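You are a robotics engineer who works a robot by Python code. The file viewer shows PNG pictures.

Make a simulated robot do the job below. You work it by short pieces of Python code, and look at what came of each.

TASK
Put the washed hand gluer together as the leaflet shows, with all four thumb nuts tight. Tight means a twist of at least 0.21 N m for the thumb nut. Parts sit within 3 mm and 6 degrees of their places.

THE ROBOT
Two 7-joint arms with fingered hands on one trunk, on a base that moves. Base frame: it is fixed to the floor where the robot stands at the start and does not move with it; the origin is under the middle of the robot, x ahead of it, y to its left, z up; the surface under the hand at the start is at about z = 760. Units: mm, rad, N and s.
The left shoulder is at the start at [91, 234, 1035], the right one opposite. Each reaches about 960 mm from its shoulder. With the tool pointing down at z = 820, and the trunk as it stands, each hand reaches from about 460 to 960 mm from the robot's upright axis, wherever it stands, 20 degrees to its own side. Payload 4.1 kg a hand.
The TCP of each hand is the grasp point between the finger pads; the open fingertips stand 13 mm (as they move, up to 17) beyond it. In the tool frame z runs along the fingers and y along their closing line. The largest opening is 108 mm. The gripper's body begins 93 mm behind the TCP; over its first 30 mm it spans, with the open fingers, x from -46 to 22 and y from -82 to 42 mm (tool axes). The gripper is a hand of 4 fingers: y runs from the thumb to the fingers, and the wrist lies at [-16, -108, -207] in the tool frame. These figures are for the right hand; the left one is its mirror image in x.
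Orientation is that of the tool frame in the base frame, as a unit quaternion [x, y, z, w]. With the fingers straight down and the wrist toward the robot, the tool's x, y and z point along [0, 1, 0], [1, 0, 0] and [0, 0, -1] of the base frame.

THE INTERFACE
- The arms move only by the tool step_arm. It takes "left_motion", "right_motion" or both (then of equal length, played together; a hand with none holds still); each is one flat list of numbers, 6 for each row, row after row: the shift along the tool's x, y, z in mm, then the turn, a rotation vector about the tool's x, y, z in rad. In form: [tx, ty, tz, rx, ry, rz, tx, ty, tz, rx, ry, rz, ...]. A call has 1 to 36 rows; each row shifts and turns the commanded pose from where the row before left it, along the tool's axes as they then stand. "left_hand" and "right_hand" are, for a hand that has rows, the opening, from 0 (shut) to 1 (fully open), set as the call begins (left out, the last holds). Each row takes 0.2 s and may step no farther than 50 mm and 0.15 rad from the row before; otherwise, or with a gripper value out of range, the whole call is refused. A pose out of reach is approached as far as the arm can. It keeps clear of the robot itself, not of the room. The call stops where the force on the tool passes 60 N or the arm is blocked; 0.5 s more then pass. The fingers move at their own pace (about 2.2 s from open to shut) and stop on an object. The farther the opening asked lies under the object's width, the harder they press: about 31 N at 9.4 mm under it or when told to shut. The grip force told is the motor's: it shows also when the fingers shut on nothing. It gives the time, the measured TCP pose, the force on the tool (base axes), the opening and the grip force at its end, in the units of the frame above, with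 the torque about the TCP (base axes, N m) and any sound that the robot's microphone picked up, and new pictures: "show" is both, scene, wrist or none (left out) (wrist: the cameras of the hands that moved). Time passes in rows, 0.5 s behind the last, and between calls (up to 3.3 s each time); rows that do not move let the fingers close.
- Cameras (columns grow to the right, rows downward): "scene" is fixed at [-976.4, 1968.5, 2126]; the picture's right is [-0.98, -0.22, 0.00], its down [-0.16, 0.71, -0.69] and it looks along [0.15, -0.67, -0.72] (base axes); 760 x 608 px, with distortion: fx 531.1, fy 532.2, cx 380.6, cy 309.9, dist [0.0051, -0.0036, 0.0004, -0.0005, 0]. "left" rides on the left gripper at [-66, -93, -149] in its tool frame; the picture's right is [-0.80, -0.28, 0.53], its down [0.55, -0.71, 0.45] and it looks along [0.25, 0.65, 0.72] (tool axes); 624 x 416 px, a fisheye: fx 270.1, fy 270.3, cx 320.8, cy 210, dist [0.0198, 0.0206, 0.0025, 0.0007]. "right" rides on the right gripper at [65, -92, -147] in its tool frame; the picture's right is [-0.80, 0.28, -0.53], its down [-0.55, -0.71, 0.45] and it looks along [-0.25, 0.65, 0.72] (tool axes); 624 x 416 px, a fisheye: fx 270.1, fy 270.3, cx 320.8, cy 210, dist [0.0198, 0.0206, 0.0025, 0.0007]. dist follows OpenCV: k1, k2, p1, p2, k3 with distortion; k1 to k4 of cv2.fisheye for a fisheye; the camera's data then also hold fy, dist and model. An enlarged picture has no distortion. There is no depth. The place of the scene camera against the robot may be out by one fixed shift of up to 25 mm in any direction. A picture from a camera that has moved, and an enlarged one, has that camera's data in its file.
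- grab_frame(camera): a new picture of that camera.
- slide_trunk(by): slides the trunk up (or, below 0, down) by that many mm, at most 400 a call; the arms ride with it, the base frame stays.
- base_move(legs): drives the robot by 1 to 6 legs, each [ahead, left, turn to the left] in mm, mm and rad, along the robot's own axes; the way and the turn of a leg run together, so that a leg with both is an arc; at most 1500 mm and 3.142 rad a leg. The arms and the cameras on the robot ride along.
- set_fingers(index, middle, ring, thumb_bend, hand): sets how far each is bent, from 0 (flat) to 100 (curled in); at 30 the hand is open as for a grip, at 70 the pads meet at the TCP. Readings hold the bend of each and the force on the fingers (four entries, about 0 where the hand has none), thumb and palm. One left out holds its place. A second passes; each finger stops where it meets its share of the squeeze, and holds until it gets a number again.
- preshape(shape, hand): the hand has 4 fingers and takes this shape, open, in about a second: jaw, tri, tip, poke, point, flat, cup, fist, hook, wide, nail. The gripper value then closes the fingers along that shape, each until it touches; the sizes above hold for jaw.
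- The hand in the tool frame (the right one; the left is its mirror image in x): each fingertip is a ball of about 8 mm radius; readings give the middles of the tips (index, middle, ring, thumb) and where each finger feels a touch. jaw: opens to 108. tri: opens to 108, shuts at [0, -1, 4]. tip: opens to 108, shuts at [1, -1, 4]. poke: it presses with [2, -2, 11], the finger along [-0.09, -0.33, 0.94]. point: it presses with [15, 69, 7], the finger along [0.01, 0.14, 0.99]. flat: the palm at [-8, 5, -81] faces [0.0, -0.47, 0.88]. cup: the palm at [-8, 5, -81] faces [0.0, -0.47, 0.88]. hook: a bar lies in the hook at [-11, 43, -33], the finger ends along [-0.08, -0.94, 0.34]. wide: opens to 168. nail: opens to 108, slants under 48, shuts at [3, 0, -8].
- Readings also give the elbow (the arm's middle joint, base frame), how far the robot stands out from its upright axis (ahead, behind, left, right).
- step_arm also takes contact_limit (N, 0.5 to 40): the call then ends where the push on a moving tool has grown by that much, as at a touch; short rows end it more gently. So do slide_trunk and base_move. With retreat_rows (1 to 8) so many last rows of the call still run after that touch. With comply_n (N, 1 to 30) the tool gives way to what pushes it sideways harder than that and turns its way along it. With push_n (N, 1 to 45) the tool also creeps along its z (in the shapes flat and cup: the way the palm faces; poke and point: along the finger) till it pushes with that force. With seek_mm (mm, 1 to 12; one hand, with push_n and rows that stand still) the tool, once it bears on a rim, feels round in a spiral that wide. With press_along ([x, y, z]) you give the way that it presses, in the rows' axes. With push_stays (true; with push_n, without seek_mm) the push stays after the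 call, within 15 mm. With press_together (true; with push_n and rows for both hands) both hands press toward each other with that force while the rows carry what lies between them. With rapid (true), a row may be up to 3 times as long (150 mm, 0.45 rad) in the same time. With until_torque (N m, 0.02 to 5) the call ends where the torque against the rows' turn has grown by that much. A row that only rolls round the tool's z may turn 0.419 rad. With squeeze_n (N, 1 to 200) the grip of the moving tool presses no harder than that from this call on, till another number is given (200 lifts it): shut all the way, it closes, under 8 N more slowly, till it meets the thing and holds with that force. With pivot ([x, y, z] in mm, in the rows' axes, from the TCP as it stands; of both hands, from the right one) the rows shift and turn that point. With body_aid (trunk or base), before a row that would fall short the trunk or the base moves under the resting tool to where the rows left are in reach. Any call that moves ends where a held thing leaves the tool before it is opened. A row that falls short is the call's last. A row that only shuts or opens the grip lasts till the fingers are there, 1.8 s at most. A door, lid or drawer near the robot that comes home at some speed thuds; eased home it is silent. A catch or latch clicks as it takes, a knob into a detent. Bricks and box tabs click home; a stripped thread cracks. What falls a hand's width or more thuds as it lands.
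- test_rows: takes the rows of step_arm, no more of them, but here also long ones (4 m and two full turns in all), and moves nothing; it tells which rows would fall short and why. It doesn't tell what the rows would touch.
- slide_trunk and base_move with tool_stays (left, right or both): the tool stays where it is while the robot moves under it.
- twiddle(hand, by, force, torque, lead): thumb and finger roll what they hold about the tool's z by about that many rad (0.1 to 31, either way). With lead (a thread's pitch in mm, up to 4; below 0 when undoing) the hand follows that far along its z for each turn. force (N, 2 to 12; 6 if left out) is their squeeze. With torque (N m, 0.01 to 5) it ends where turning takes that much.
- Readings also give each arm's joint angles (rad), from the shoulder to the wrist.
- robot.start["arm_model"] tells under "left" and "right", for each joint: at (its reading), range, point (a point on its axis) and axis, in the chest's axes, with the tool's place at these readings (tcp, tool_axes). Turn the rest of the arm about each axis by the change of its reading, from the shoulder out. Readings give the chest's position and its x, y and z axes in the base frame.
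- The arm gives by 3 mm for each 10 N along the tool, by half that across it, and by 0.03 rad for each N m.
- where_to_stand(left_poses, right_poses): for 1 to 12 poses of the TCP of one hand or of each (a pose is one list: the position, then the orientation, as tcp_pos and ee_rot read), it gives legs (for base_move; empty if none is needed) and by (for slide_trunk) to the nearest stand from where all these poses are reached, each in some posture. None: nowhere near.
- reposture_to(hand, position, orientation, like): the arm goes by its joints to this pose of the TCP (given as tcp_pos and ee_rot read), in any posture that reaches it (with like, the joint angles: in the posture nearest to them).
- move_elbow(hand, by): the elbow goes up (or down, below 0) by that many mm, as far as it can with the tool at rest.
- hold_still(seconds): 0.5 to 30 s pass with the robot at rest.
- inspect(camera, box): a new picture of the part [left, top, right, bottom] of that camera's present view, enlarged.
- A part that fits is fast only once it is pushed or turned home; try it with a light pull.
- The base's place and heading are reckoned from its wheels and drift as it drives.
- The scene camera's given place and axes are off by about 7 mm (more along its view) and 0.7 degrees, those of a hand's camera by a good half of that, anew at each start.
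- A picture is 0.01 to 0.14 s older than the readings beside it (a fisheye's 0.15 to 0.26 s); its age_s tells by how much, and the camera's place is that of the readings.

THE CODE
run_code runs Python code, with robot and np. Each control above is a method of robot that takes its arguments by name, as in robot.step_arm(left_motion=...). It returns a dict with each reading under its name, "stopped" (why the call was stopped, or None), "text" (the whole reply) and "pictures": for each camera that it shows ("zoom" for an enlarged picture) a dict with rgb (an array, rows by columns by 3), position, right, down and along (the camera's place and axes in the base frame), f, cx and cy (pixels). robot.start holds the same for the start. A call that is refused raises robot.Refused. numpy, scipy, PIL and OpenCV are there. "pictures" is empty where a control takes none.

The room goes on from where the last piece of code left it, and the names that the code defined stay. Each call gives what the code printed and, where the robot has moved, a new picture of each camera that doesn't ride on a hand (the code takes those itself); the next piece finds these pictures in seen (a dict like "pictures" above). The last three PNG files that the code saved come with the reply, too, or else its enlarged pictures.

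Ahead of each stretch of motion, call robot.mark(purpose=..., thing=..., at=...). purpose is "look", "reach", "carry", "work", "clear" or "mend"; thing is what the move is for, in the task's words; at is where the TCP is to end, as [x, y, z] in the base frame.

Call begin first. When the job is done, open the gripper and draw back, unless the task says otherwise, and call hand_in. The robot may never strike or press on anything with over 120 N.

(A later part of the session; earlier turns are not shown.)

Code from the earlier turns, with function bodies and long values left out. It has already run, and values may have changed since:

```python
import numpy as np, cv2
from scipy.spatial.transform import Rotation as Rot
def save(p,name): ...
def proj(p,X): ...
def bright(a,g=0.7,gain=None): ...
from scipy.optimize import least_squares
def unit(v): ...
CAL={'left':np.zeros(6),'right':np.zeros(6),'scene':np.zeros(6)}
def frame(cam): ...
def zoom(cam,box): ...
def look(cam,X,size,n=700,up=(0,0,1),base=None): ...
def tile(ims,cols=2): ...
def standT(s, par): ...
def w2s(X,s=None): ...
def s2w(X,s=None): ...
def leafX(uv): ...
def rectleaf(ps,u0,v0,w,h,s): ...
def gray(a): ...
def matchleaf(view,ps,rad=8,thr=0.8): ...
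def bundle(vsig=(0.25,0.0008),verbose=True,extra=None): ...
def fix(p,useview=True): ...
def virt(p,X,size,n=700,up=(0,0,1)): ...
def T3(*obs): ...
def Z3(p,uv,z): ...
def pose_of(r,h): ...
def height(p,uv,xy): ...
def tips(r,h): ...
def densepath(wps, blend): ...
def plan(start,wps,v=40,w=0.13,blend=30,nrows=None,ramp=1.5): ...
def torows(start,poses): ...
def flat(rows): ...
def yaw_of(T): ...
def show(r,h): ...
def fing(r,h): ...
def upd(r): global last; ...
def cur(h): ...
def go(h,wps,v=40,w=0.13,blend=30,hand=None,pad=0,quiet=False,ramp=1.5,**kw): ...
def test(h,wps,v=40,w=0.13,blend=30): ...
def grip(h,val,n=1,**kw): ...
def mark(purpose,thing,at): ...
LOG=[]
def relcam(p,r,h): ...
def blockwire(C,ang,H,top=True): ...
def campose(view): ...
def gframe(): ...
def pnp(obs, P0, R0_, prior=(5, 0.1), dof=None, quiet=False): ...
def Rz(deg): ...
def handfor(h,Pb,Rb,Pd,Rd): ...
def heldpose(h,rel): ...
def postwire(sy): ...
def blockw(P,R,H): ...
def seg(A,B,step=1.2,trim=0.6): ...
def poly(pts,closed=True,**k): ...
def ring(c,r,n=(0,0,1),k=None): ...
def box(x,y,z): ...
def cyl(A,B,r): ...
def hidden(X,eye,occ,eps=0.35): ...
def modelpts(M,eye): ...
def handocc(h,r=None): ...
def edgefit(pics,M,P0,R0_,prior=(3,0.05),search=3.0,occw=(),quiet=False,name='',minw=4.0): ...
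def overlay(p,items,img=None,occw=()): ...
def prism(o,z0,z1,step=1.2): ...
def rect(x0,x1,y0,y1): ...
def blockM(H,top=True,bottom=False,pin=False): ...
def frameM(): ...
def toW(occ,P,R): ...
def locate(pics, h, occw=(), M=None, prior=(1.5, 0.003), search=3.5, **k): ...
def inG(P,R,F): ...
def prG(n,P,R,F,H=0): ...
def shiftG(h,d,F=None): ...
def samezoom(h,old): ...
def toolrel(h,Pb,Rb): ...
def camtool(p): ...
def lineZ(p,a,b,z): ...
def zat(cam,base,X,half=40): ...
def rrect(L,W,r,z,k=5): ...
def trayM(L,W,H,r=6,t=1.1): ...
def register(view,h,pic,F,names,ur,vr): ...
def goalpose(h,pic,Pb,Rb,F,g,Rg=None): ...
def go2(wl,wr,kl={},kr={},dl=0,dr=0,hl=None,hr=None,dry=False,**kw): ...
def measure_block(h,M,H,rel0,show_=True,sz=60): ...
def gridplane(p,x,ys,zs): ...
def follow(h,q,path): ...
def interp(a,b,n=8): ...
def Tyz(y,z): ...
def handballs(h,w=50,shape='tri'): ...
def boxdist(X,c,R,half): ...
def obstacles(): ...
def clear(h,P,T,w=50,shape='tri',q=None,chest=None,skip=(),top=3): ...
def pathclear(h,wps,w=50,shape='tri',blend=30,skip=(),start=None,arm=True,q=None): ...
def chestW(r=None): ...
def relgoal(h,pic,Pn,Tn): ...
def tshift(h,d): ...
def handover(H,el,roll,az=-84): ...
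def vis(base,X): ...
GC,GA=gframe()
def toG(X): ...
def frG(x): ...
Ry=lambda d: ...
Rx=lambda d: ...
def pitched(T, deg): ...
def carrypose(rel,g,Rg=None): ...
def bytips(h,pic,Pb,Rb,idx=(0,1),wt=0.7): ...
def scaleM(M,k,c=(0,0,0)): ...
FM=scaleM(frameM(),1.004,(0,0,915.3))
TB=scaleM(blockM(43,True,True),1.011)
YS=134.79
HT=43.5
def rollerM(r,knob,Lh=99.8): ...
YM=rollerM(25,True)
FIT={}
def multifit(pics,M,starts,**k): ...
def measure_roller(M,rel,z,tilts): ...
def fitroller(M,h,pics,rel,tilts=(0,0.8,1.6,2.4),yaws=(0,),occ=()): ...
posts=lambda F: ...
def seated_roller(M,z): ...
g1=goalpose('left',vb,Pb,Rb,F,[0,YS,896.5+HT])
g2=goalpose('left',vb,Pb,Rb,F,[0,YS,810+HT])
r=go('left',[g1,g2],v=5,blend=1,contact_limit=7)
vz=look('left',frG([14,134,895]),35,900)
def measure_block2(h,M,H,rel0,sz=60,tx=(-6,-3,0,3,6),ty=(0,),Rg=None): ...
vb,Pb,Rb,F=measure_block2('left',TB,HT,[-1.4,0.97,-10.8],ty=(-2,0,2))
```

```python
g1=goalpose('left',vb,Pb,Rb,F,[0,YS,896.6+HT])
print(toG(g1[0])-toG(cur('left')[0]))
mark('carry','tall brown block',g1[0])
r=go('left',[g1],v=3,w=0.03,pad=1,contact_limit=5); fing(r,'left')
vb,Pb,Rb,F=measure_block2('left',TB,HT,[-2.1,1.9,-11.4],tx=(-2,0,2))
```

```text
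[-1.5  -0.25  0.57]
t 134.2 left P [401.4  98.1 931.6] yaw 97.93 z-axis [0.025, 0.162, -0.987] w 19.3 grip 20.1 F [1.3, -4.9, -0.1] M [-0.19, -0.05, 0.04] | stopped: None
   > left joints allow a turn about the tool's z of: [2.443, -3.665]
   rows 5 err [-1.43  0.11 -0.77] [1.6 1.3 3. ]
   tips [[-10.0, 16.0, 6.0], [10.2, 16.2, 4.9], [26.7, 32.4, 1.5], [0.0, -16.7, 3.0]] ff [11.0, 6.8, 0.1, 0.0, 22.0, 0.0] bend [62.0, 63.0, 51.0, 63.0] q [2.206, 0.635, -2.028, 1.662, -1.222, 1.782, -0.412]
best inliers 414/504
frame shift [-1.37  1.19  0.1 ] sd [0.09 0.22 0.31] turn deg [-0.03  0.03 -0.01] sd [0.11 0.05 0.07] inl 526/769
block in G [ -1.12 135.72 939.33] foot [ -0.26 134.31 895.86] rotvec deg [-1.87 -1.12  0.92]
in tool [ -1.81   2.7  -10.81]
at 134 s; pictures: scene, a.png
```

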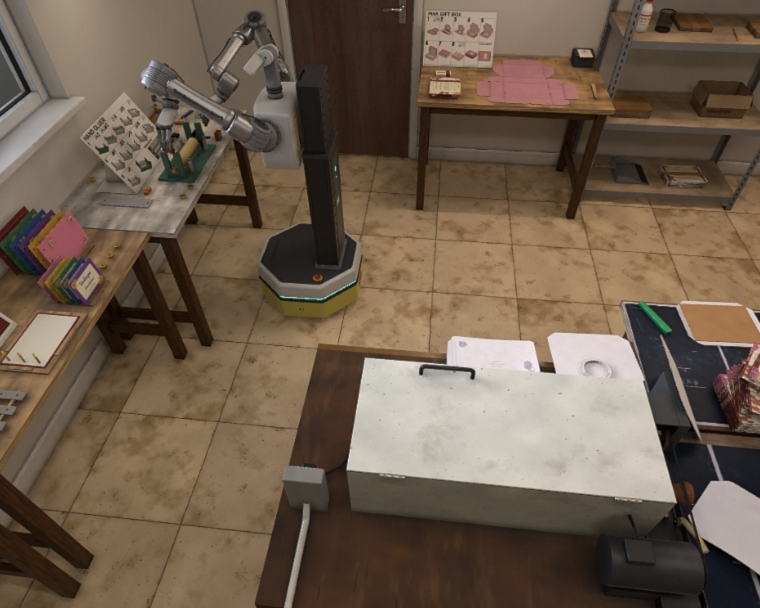

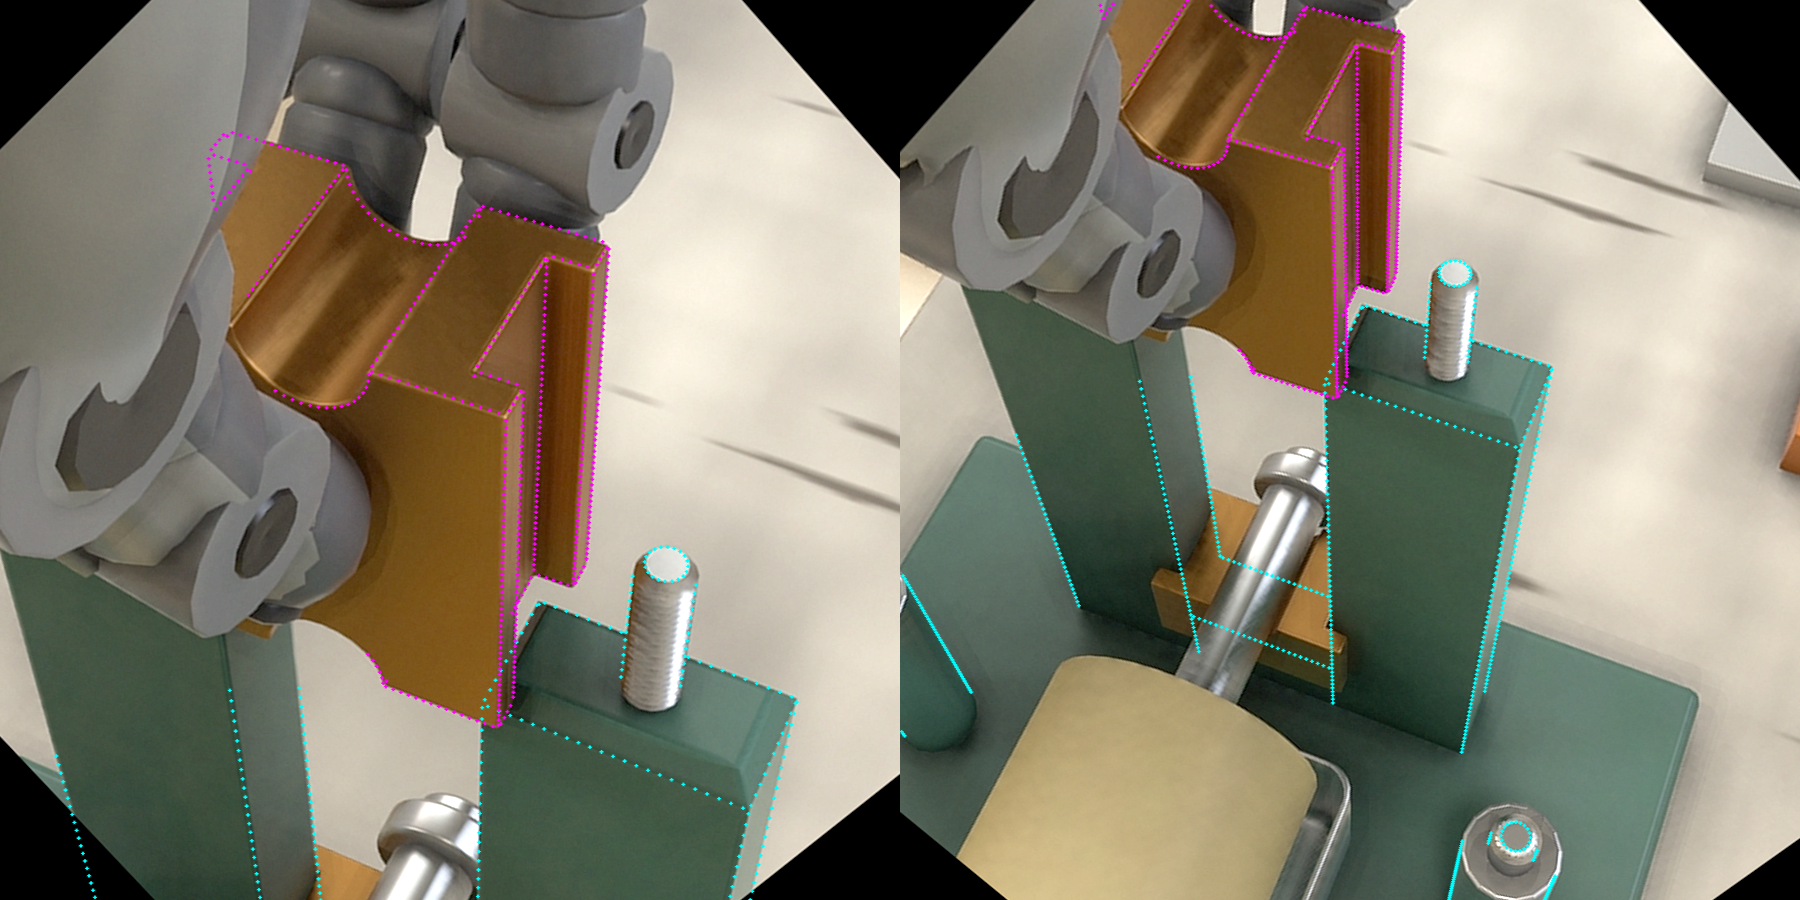

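```python
for l in LOG[-12:]:
    print(l['t'],l['left_tcp_pos'],l['left_wrist_force'],l['left_moment'],l['left_finger forces'],l['left_fingertips'][0],l['left_fingertips'][3],(l['stopped'] or '')[:30])
ps=frame('scene'); c=proj(ps,frG([0,135,895]))[0]; print(c)
z=zoom('scene',[c[0]-22,c[1]-22,c[0]+22,c[1]+22]); print(z['rgb'].shape)
save(bright(z,g=0.6),'b.png')
vz=look('left',frG([-10,130,895]),40,900)
save(tile([bright(vz,g=0.5),overlay(vz,[(FM,)+F,(TB,Pb,Rb)])]),'c.png')
```

```text
107.5 [381.1, 241.4, 795.3] [0.7, -1.6, 0.8] [0.02, 0.02, 0.01] [5.5, 2.0, 0.0, 0.0, 8.4, 0.0] [-9.0, 13.0, 5.1] [0.6, -20.2, 3.9] 
108.5 [380.0, 241.5, 795.6] [0.0, -0.1, 0.3] [0.02, 0.04, -0.01] [10.9, 7.0, 0.0, 0.0, 18.8, 0.0] [-8.7, 14.4, 5.2] [1.0, -17.8, 2.2] 
110.4 [379.9, 241.5, 795.6] [0.2, -0.5, 0.4] [-0.01, 0.02, -0.03] [10.8, 7.4, 0.1, 0.0, 18.7, 0.0] [-8.7, 14.4, 5.2] [0.0, -16.7, 3.0] 
113.2 [380.2, 241.3, 795.5] [0.3, -0.1, 0.8] [0.01, 0.01, 0.0] [11.0, 7.5, 0.0, 0.0, 18.4, 0.0] [-8.7, 14.4, 5.2] [0.0, -16.7, 3.0] 
119.5 [388.6, 241.9, 976.1] [0.0, -0.2, -2.0] [-0.05, 0.01, 0.0] [10.7, 7.5, 0.0, 0.1, 18.0, 0.0] [-8.9, 16.0, 6.4] [0.0, -16.7, 3.0] 
122.1 [389.4, 241.3, 976.8] [0.0, 0.2, -2.2] [0.0, 0.01, -0.02] [10.7, 7.5, 0.0, 0.0, 18.0, 0.0] [-8.9, 16.0, 6.4] [0.0, -16.7, 3.0] stopped in row 9 (right hand):
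123.6 [389.1, 241.2, 976.9] [0.2, 0.1, -3.2] [-0.02, 0.02, 0.02] [10.8, 7.4, 0.0, 0.0, 18.0, 0.1] [-8.9, 16.0, 6.4] [0.0, -16.7, 3.0] 
126.0 [389.1, 241.3, 976.9] [0.3, 1.1, -2.8] [0.0, 0.04, 0.01] [10.8, 7.5, 0.1, 0.0, 18.1, 0.0] [-8.9, 16.0, 6.4] [0.0, -16.7, 3.0] 
130.4 [404.9, 99.2, 938.6] [-0.2, 0.0, -2.0] [-0.04, 0.0, 0.01] [10.7, 7.5, 0.0, 0.0, 18.0, 0.1] [-8.9, 16.0, 6.4] [0.0, -16.7, 3.0] 
131.7 [403.5, 98.5, 934.3] [0.1, -1.5, -2.0] [-0.07, -0.01, 0.02] [10.8, 7.2, 0.1, 0.0, 18.9, 0.0] [-8.9, 16.0, 6.4] [0.0, -16.7, 3.0] 
132.9 [404.3, 98.4, 931.8] [0.3, -2.7, -0.6] [-0.11, -0.02, 0.03] [11.1, 7.1, 0.0, 0.0, 20.6, 0.1] [-10.0, 16.0, 6.0] [0.0, -16.7, 3.0] stopped in row 3 (left hand): 
134.2 [401.4, 98.1, 931.6] [1.3, -4.9, -0.1] [-0.19, -0.05, 0.04] [11.0, 6.8, 0.1, 0.0, 22.0, 0.0] [-10.0, 16.0, 6.0] [0.0, -16.7, 3.0] 
[167.   152.82]
(607, 760, 3)
at 134 s; pictures: b.png, c.png
```

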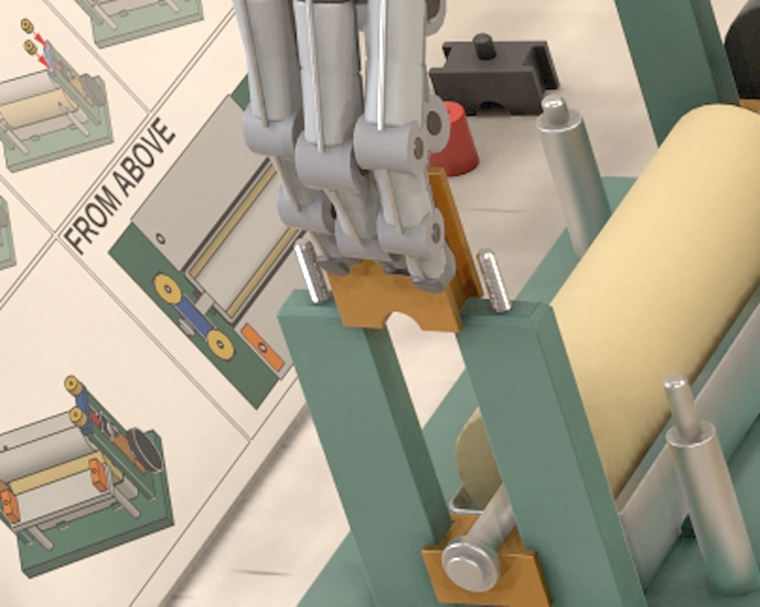

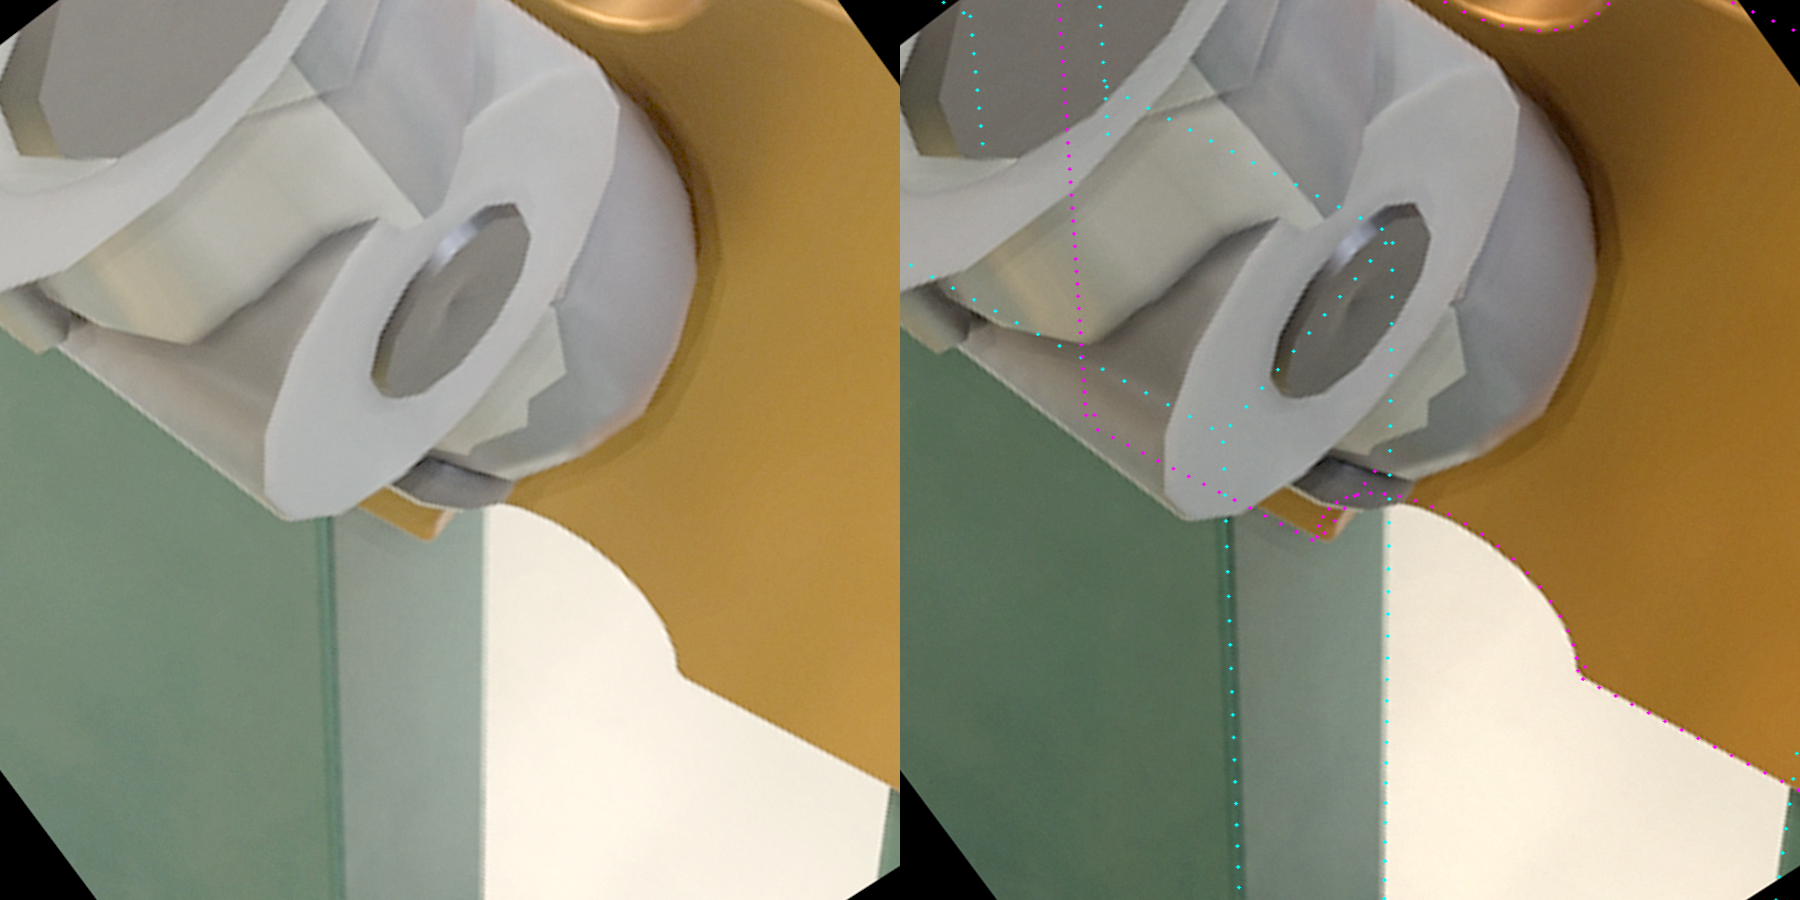

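```python
_fix0=fix
def fix(p,useview=True):
    if p.get('fixed'): return p
    return _fix0(p,useview)
def inframe(p,F):
    # the picture with its camera expressed in G
    q=dict(fix(p)); q['position']=F[1].T@(q['position']-F[0])
    for k in ('right','down','along'): q[k]=F[1].T@q[k]
    q['fixed']=True; return q
RG=Rz(GA); F0=(frG([0,0,0]),RG)
def szoom(X,size):
    c=proj(fix(SC0),X)[0]; D=np.linalg.norm(np.array(X)-fix(SC0)['position']); hw=size/2/D*531/max(0.5,unit(np.array(X)-fix(SC0)['position'])@fix(SC0)['along'])**1.5
    return zoom('scene',[c[0]-hw*1.25,c[1]-hw,c[0]+hw*1.25,c[1]+hw])
SC0=ps
print(CAL['scene'])
sz=[szoom(frG(g),s) for g,s in (([0,135,860],170),([0,-135,860],170),([0,0,820],380))]
print([ (p['rgb'].shape,p['f']) for p in sz])
save(tile([overlay(p,[(FM,)+F0]) for p in sz]),'a.png')
```

```text
[0. 0. 0. 0. 0. 0.]
[((607, 760, 3), 8063.5), ((607, 760, 3), 8318.2), ((607, 760, 3), 3799.2)]
at 134 s; pictures: a.png
```

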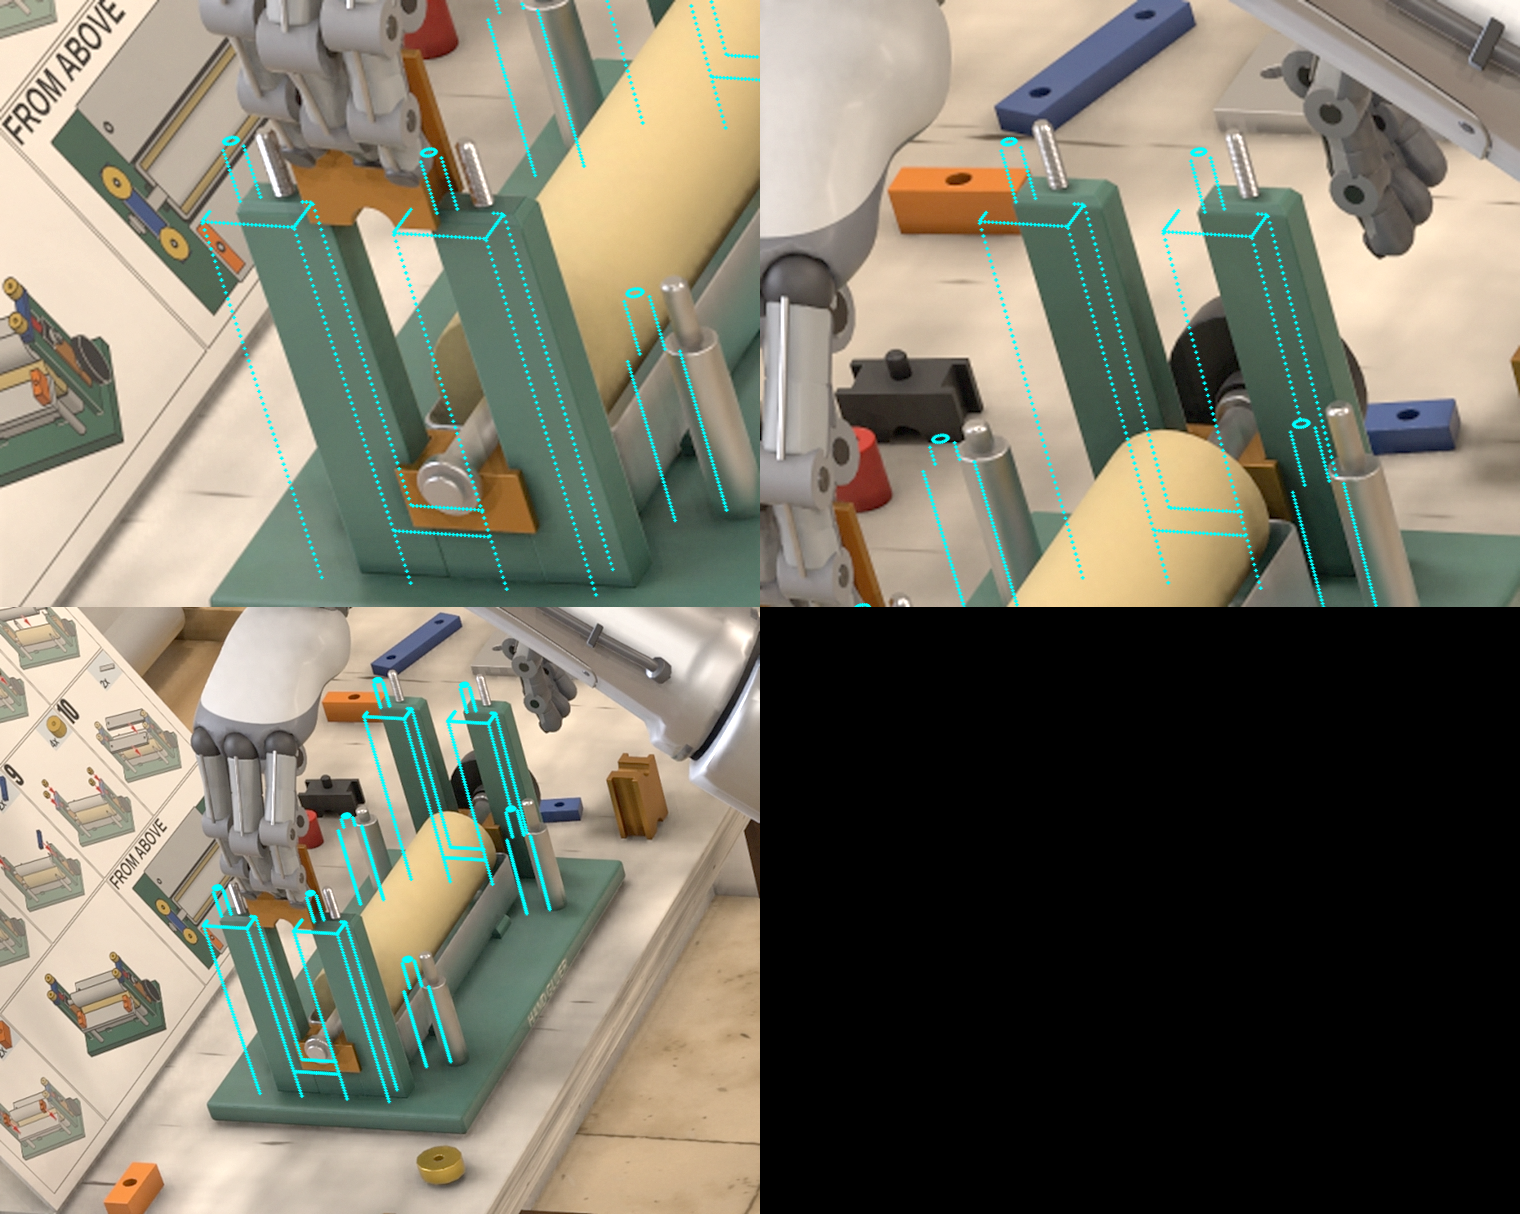

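```python
k=1.011
ob=[(sz[0],(263,134),(29.8,134.8,915.3)),(sz[0],(470,145),(-29.8,134.8,915.3)),(sz[1],(283,124),(29.8,-134.8,915.3)),(sz[1],(474,135),(-29.8,-134.8,915.3)),(sz[0],(674,282),(-58.8,95.8,849.2)),(sz[1],(218,424),(58.8,-95.8,837.2)),(sz[1],(577,406),(-58.8,-95.8,849.2))]
c0=np.array([0,0,860.])
def rs(x):
    R=Rot.from_rotvec(x[3:]).as_matrix()@RG
    return np.r_[np.concatenate([proj(fix(p),frG(c0)+x[:3]+R@(np.array(g)-c0))[0]-uv for p,uv,g in ob]),x[:3]/15,x[3:]/0.01]
s=least_squares(rs,np.zeros(6)); print(s.x,np.round(s.fun,1))
R=Rot.from_rotvec(s.x[3:]).as_matrix()@RG; FS=(frG(c0)+s.x[:3]-R@c0,R)
def centred(M,c):
    M2=dict(M); M2['e']=M['e']-np.r_[c,0,0,0]; sh=lambda o: (o[0],o[1]-c,o[2]-c)+o[3:]
    M2['occ']=[sh(o) for o in M['occ']]; M2['sil']=[sh(o) for o in M.get('sil',[])]; return M2
P_,R_=edgefit(sz,centred(FM,c0),FS[0]+FS[1]@c0,FS[1],prior=(10,0.01),search=1,occw=toW(YM['occ'],FS[0]+FS[1]@[0,0,811],FS[1]))
FS=(P_-R_@c0,R_)
szG=[inframe(p,FS) for p in sz]; vbG=inframe(vb,F)
I3=np.eye(3); p0,r0=inG(Pb,Rb,F)
def occG(occ,F): return [cyl(F[1].T@(o[1]-F[0]),F[1].T@(o[2]-F[0]),o[3]) for o in occ]
for pics in ([szG[0]],[vbG,szG[0]]):
    p1,r1=edgefit(pics,TB,p0,r0,prior=(2,0.03),search=3 if len(pics)==1 else 0,occw=occG(handocc('left'),F0)+posts((np.zeros(3),I3)))
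    print(p1,p1-r1[:,2]*HT,Rot.from_matrix(r1).as_rotvec(degrees=True))
v2=szoom(frG([-10,135,905]),80); v2G=inframe(v2,FS)
save(tile([overlay(p,[(FM,np.zeros(3),I3),(TB,p0,r0)]) for p in (szG[0],szG[1],v2G)]+[bright(v2)]),'a.png')
```

```text
[-19.6    8.3   10.65  -0.01   0.01   0.  ] [ 4.2 -0.  -3.8 -0.5  0.   0.8 -0.1 -1.  -0.3  0.6 -1.7 -0.3  1.7  0.5 -1.3  0.6  0.7 -0.9  0.5  0.1]
 shift [ 2.4  -2.41 -0.24] sd [0.41 0.6  0.36] turn deg [ 0.1   0.16 -0.12] sd [0.02 0.02 0.01] inl 976/2855
 shift [-0.65  1.32 -2.68] sd [0.84 1.47 0.9 ] turn deg [ 0.65  0.38 -0.04] sd [0.53 0.29 0.28] inl 197/263
[ -1.76 137.04 936.64] [ -1.19 136.13 893.16] [-1.22 -0.75  0.88]
 shift [-0.32  0.76 -0.89] sd [0.08 0.16 0.18] turn deg [-0.34 -0.19 -0.04] sd [0.17 0.1  0.12] inl 555/760
[ -1.44 136.48 938.44] [ -0.44 134.81 894.98] [-2.21 -1.3   0.88]
at 134 s; pictures: a.png
```

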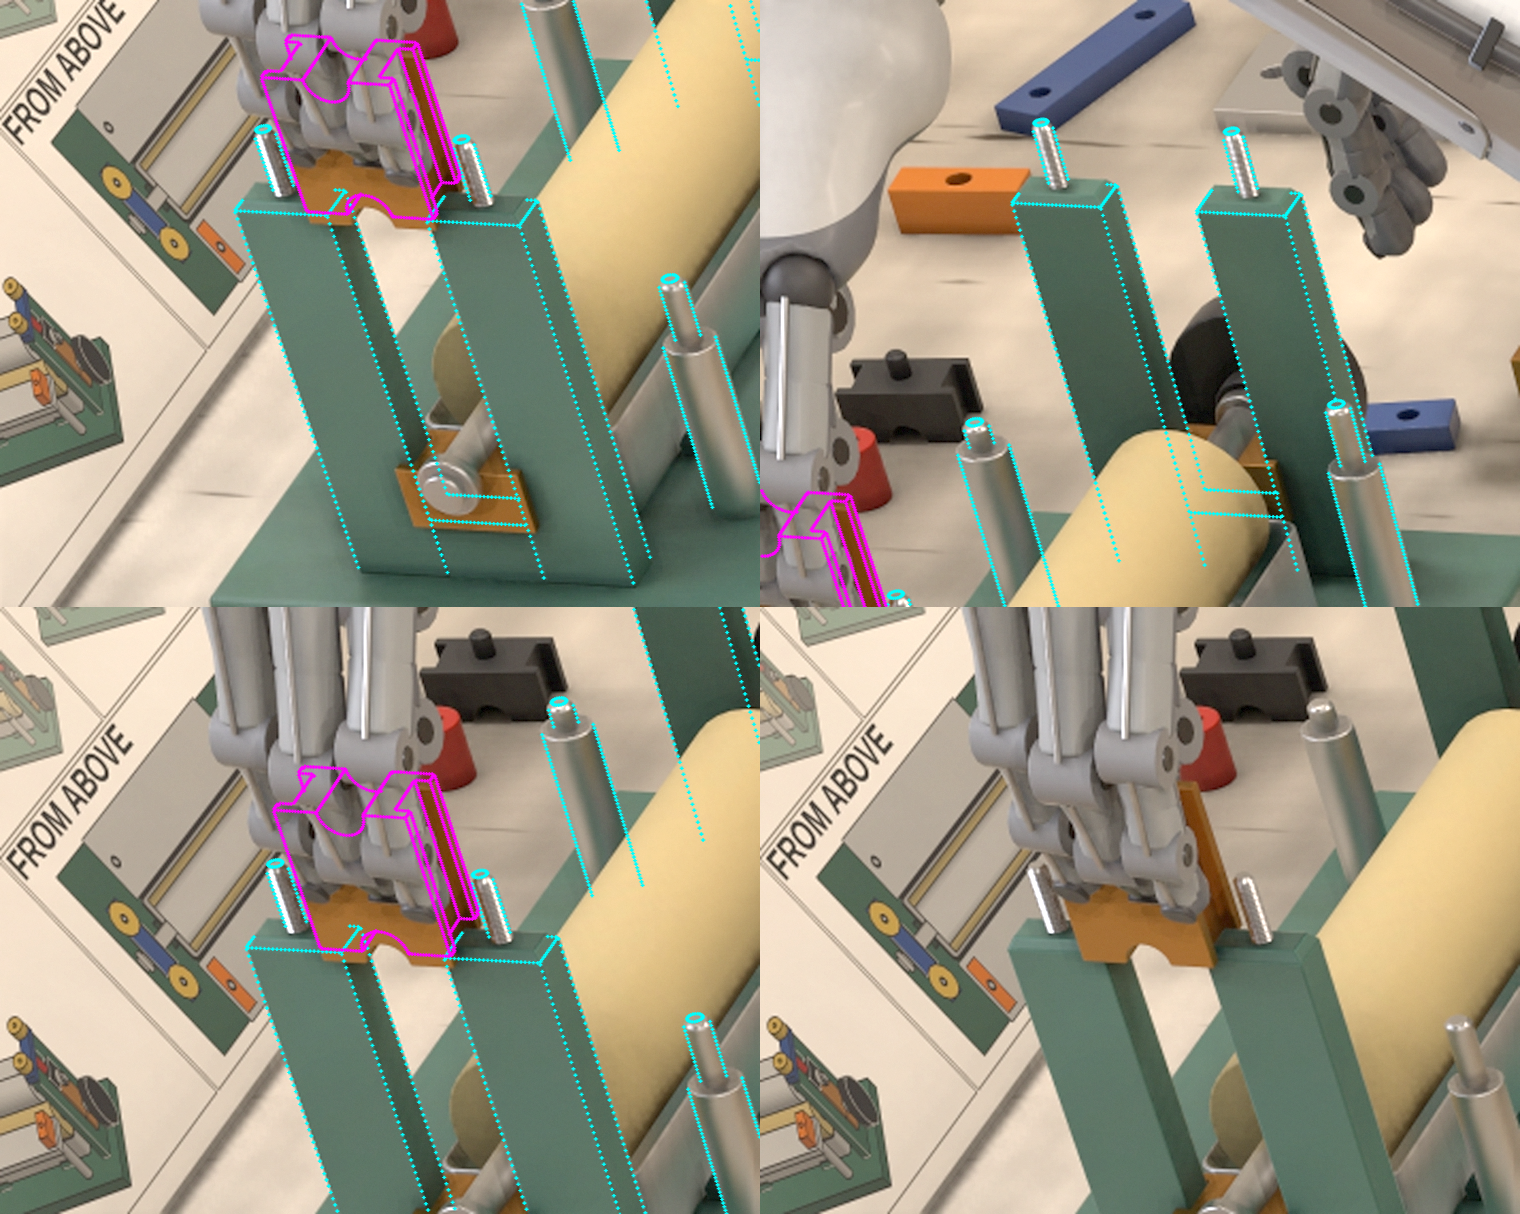

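```python
oc=occG(handocc('left'),F0)+posts((np.zeros(3),I3))
cam=vbG['position']
for kk in (1.0,1.008,1.012,1.016,1.02,1.025):
    M=scaleM(TB,kk); ps_=cam+(p0-cam)*kk
    p1,r1=edgefit([vbG,szG[0],v2G],M,ps_,r0,prior=(2,0.03),search=0,occw=oc,quiet=True)
    print(kk,FIT['inl'],FIT['n'],np.round(p1,2),np.round(p1-r1[:,2]*HT*kk,2),np.round(Rot.from_matrix(r1).as_rotvec(degrees=True),2))
    if kk==1.016: keep=(M,p1,r1)
v3=virt(v2G,[-10,135,905],80,900) if False else None
big=lambda p,c,h=130: cv2.resize(p[int(c[1]-h):int(c[1]+h),int(c[0]-h):int(c[0]+h)],(900,900),interpolation=cv2.INTER_CUBIC)
c=proj(v2G,[-10,135,905])[0]
save(tile([big(bright(v2),c,150),big(overlay(v2G,[(FM,np.zeros(3),I3),keep]),c,150)]),'a.png')
```

```text
1.0 679 1015 [ -1.61 136.87 937.97] [ -0.55 135.08 894.52] [-2.37 -1.37  0.92]
1.008 707 1035 [ -1.88 137.65 937.06] [ -1.07 136.03 893.25] [-2.12 -1.05  0.72]
1.012 624 1035 [ -1.8  137.6  937.28] [ -1.17 136.11 893.28] [-1.95 -0.81  0.52]
1.016 553 1037 [ -1.73 137.56 937.49] [ -1.24 136.18 893.31] [-1.79 -0.63  0.33]
1.02 449 1037 [ -1.81 137.52 937.69] [ -1.29 136.25 893.34] [-1.64 -0.67  0.23]
1.025 401 1009 [ -2.6  139.23 935.51] [ -2.   137.68 890.96] [-1.99 -0.77  0.34]
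at 134 s; pictures: a.png
```

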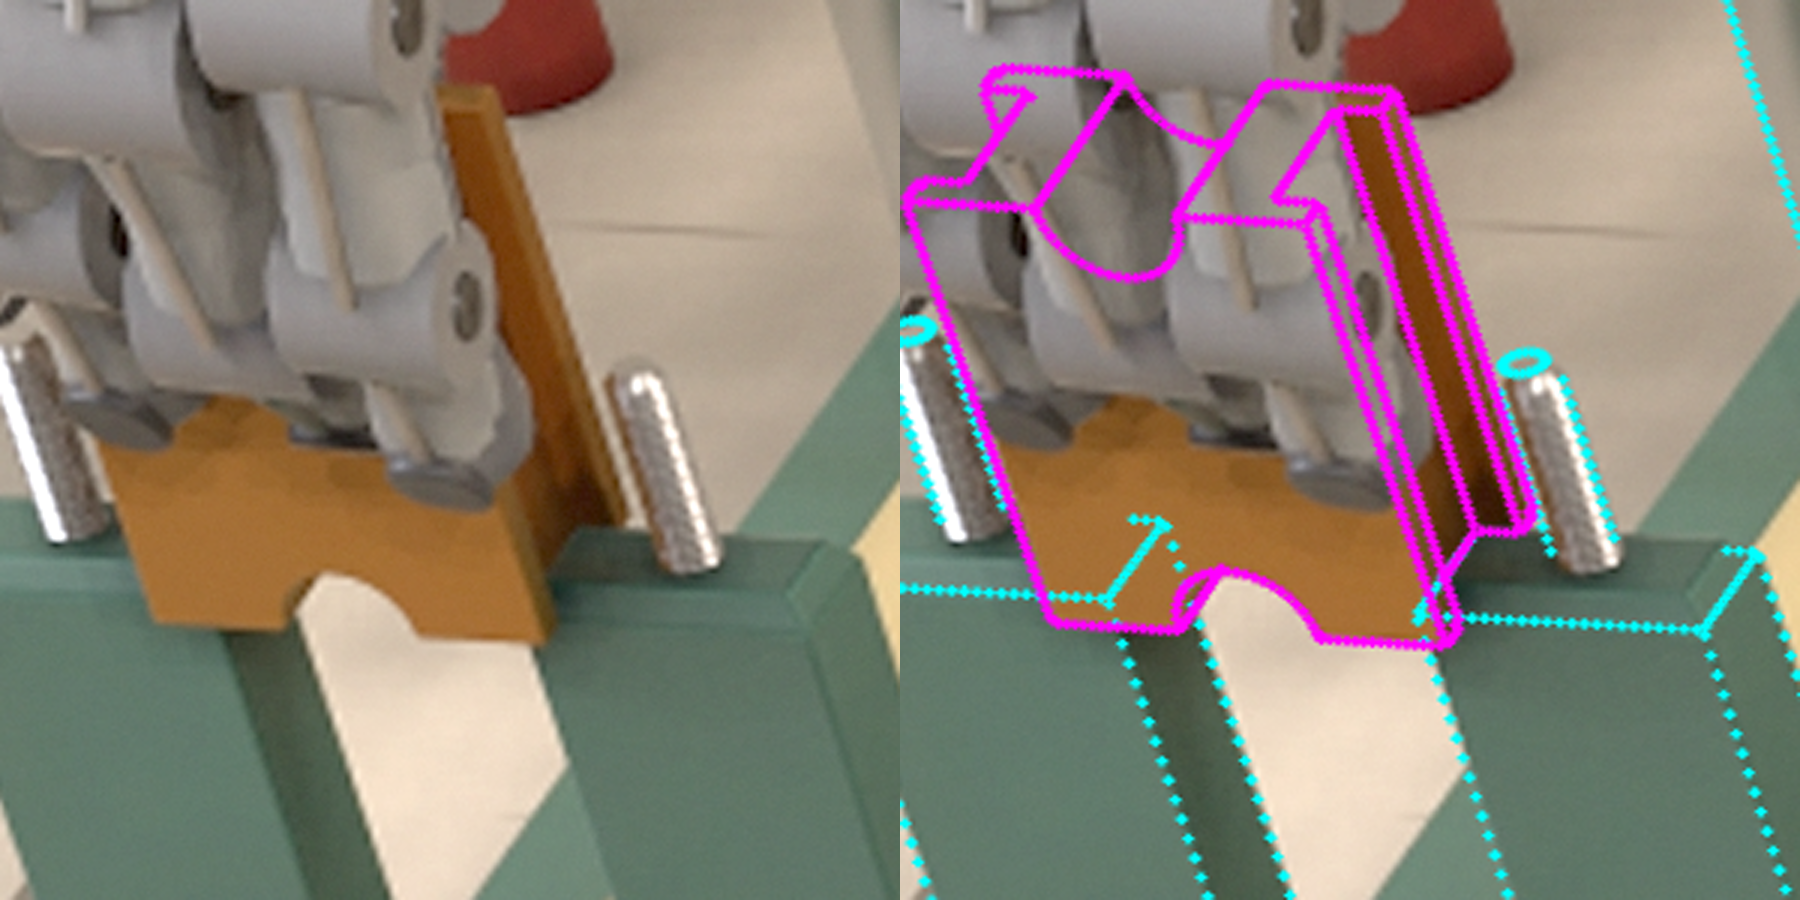

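```python
TB=scaleM(TB,1.008); HT=HT*1.008
p1,r1=edgefit([vbG,szG[0],v2G],TB,cam+(p0-cam)*1.012,r0,prior=(2,0.03),search=0,occw=oc)
print(p1,p1-r1[:,2]*HT)
Pb,Rb=F[0]+F[1]@p1,F[1]@r1
g1=goalpose('left',vb,Pb,Rb,F,[0.1,YS-1.0,893.3+HT]); g2=goalpose('left',vb,Pb,Rb,F,[0.1,YS-1.0,886+HT])
print(toG(g1[0])-toG(cur('left')[0]))
mark('carry','tall brown block',g2[0])
r=go('left',[g1,g2],v=3,w=0.03,blend=0.5,contact_limit=7); fing(r,'left')
def two_view(h,M,H,rel0,F_=None,tx=(-2,0,2),ty=(0,),sz_=60,Rg=None,extra=()):
    P,T=cur(h); vb=look(h,P+T@(np.array(rel0)+[(-6 if h=='left' else 6),0,H/2+3]),sz_+H-18,900); vw=look(h,P+T@[(-15 if h=='left' else 15),-10,65],140,900)
    P,T=camtool(vb); R0_=RG if Rg is None else RG@Rg
    Pb,Rb=multifit(vb,M,[(P+T@np.array(rel0),R0_@Rx(a)@Ry(b)) for a in tx for b in ty],occw=handocc(h),prior=(1.5,0.04),search=3,depth=1)
    F=locate([vw,vb],h,occw=[cyl(Pb-Rb[:,0]*18-[0,0,z],Pb+Rb[:,0]*18-[0,0,z],13) for z in np.arange(8,H,12)]+list(extra))
    prG('hand view',Pb,Rb,F,H); p0,r0=inG(Pb,Rb,F); vbG=inframe(vb,F)
    sG=inframe(szoom(frG(p0-[0,0,H/2]),120),FS); oc=occG(handocc(h),F0)+posts((np.zeros(3),I3))
    d=unit(p0-vbG['position'])
    p1,r1=multifit([vbG,sG],M,[(p0+d*t,r0) for t in (-2,-1,0,1,2,3,4)],prior=(2,0.03),search=0,occw=oc)
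    Pb,Rb=F[0]+F[1]@p1,F[1]@r1; prG('two views',Pb,Rb,F,H); print('in tool',np.round(T.T@(Pb-P),2))
    c=proj(sG,p1-[0,0,H/2])[0]; c=np.clip(c,150,[610,457])
    save(tile([overlay(vbG,[(FM,np.zeros(3),I3),(M,p1,r1)],occw=oc[:-4]),big(overlay(sG,[(FM,np.zeros(3),I3),(M,p1,r1)],occw=oc[:-4]),c,150)]),'a.png')
    return vb,Pb,Rb,F
vb,Pb,Rb,F=two_view('left',TB,HT,[-1.2,3.5,-9.5])
```

```text
shift [-0.03  0.61 -0.79] sd [0.04 0.07 0.05] turn deg [-0.25  0.07 -0.21] sd [0.16 0.09 0.1 ] inl 707/1035
[ -1.88 137.65 937.06] [ -1.07 136.03 893.25]
[ 1.79 -3.52 -0.  ]
t 135.7 left P [404.1  95.5 925. ] yaw 97.19 z-axis [0.004, 0.2, -0.98] w 19.3 grip 19.5 F [1.1, -2.6, -1.8] M [-0.11, -0.01, 0.07] | stopped: None
   > left joints allow a turn about the tool's z of: [2.443, -3.665]
   rows 6 err [0.57 0.71 0.7 ] [4.1 1.3 3.2]
   tips [[-10.0, 16.0, 6.0], [10.2, 16.2, 4.9], [26.7, 32.4, 1.5], [0.0, -16.7, 3.0]] ff [11.2, 6.8, 0.0, 0.0, 20.6, 0.0] bend [62.0, 63.0, 51.0, 63.0] q [2.192, 0.597, -2.035, 1.635, -1.227, 1.805, -0.426]
best inliers 390/487
frame shift [-1.08  1.34  0.04] sd [0.1  0.24 0.29] turn deg [-0.01  0.13 -0.05] sd [0.12 0.06 0.08] inl 491/743
hand view in G [ -0.41 132.9  931.17] foot [ -0.24 134.12 887.34] rotvec deg [ 1.6  -0.23  0.32]
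best inliers 482/697
two views in G [ -0.67 134.11 929.99] foot [ -0.66 135.07 886.16] rotvec deg [ 1.25 -0.    0.02]
in tool [-0.89  4.34 -8.04]
at 136 s; pictures: scene, a.png
```

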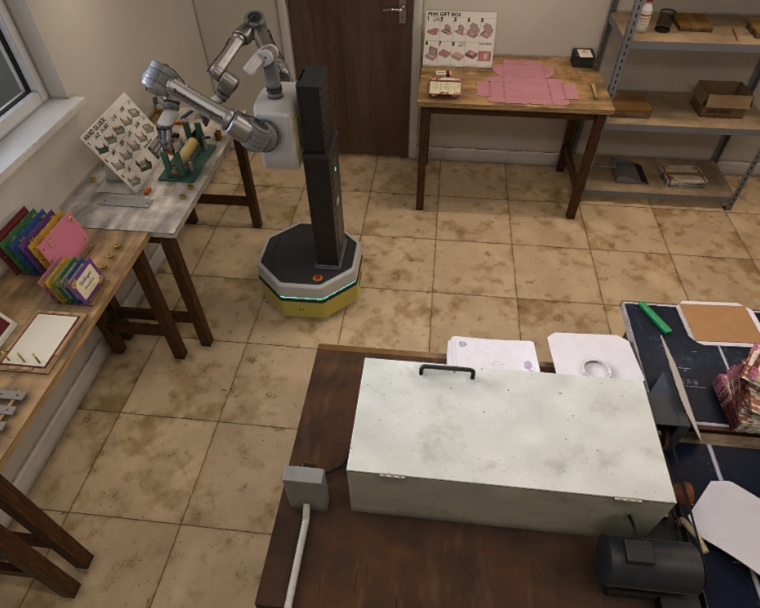

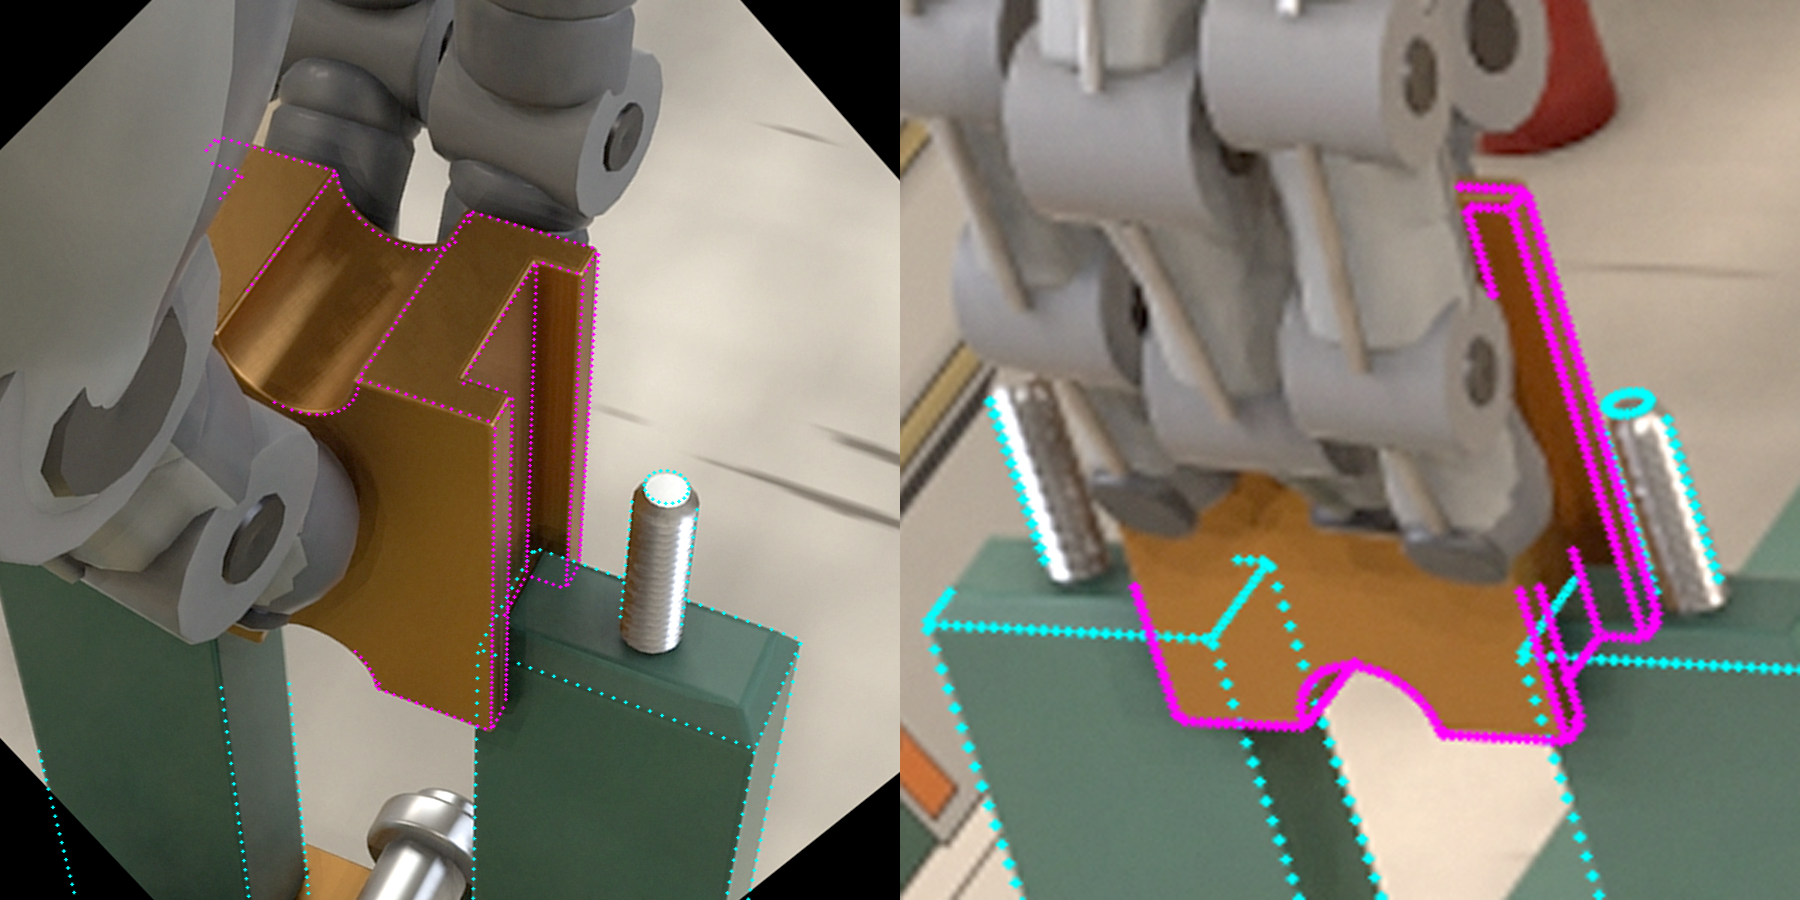

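```python
g1=goalpose('left',vb,Pb,Rb,F,[0,YS-0.3,876+HT],Rx(0.2)); g2=goalpose('left',vb,Pb,Rb,F,[0,YS-0.3,810+HT],Rx(0.2))
pathclear('left',[g1,g2],w=20,shape='jaw',blend=1)
mark('carry','tall brown block',g2[0])
r=go('left',[g1,g2],v=5,blend=2,contact_limit=8); fing(r,'left')
print(toG(cur('left')[0]))
vb,Pb,Rb,F=two_view('left',TB,HT,[-0.9,4.3,-8.0])
```

```text
clearance [(2.1, 'post-1+1', 20, [405.0, 96.0, 849.0]), (4.6, 'post+1+1', 0, [405.0, 96.0, 900.0]), (5.2, 'stud-1+1', 40, [405.0, 96.0, 849.0]), (15.5, 'stud+1+1', 0, [405.0, 96.0, 916.0])] margin 0.21 err 0.0
t 139.6 left P [404.6  95.2 850.1] yaw 97.30 z-axis [0.006, 0.186, -0.983] w 19.3 grip 19.8 F [-1.0, 1.9, 4.3] M [-0.04, 0.04, 0.05] | stopped: None
   > left joints allow a turn about the tool's z of: [2.443, -3.491]
   rows 17 err [-0.02 -0.5   1.2 ] [ 4.3 -1.   1.8]
   tips [[-9.7, 17.6, 5.5], [9.8, 17.6, 5.2], [26.7, 32.4, 1.5], [0.4, -16.0, 2.7]] ff [11.8, 8.4, 0.1, 0.1, 18.4, 0.0] bend [61.0, 62.0, 51.0, 63.0] q [2.084, 0.534, -2.07, 1.648, -1.272, 1.7, -0.332]
[ -0.82 133.12 845.57]
best inliers 248/503
frame shift [-0.26  0.1   0.09] sd [0.06 0.18 0.25] turn deg [-0.02  0.05  0.09] sd [0.13 0.06 0.08] inl 323/486
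hand view in G [ -0.25 135.34 855.8 ] foot [ -0.11 135.11 811.96] rotvec deg [-0.29 -0.18  0.  ]
best inliers 199/328
two views in G [ -0.16 135.19 856.01] foot [ -0.24 135.   812.16] rotvec deg [-0.25  0.11  0.22]
in tool [-1.08  4.48 -9.54]
at 140 s; pictures: scene, a.png
```

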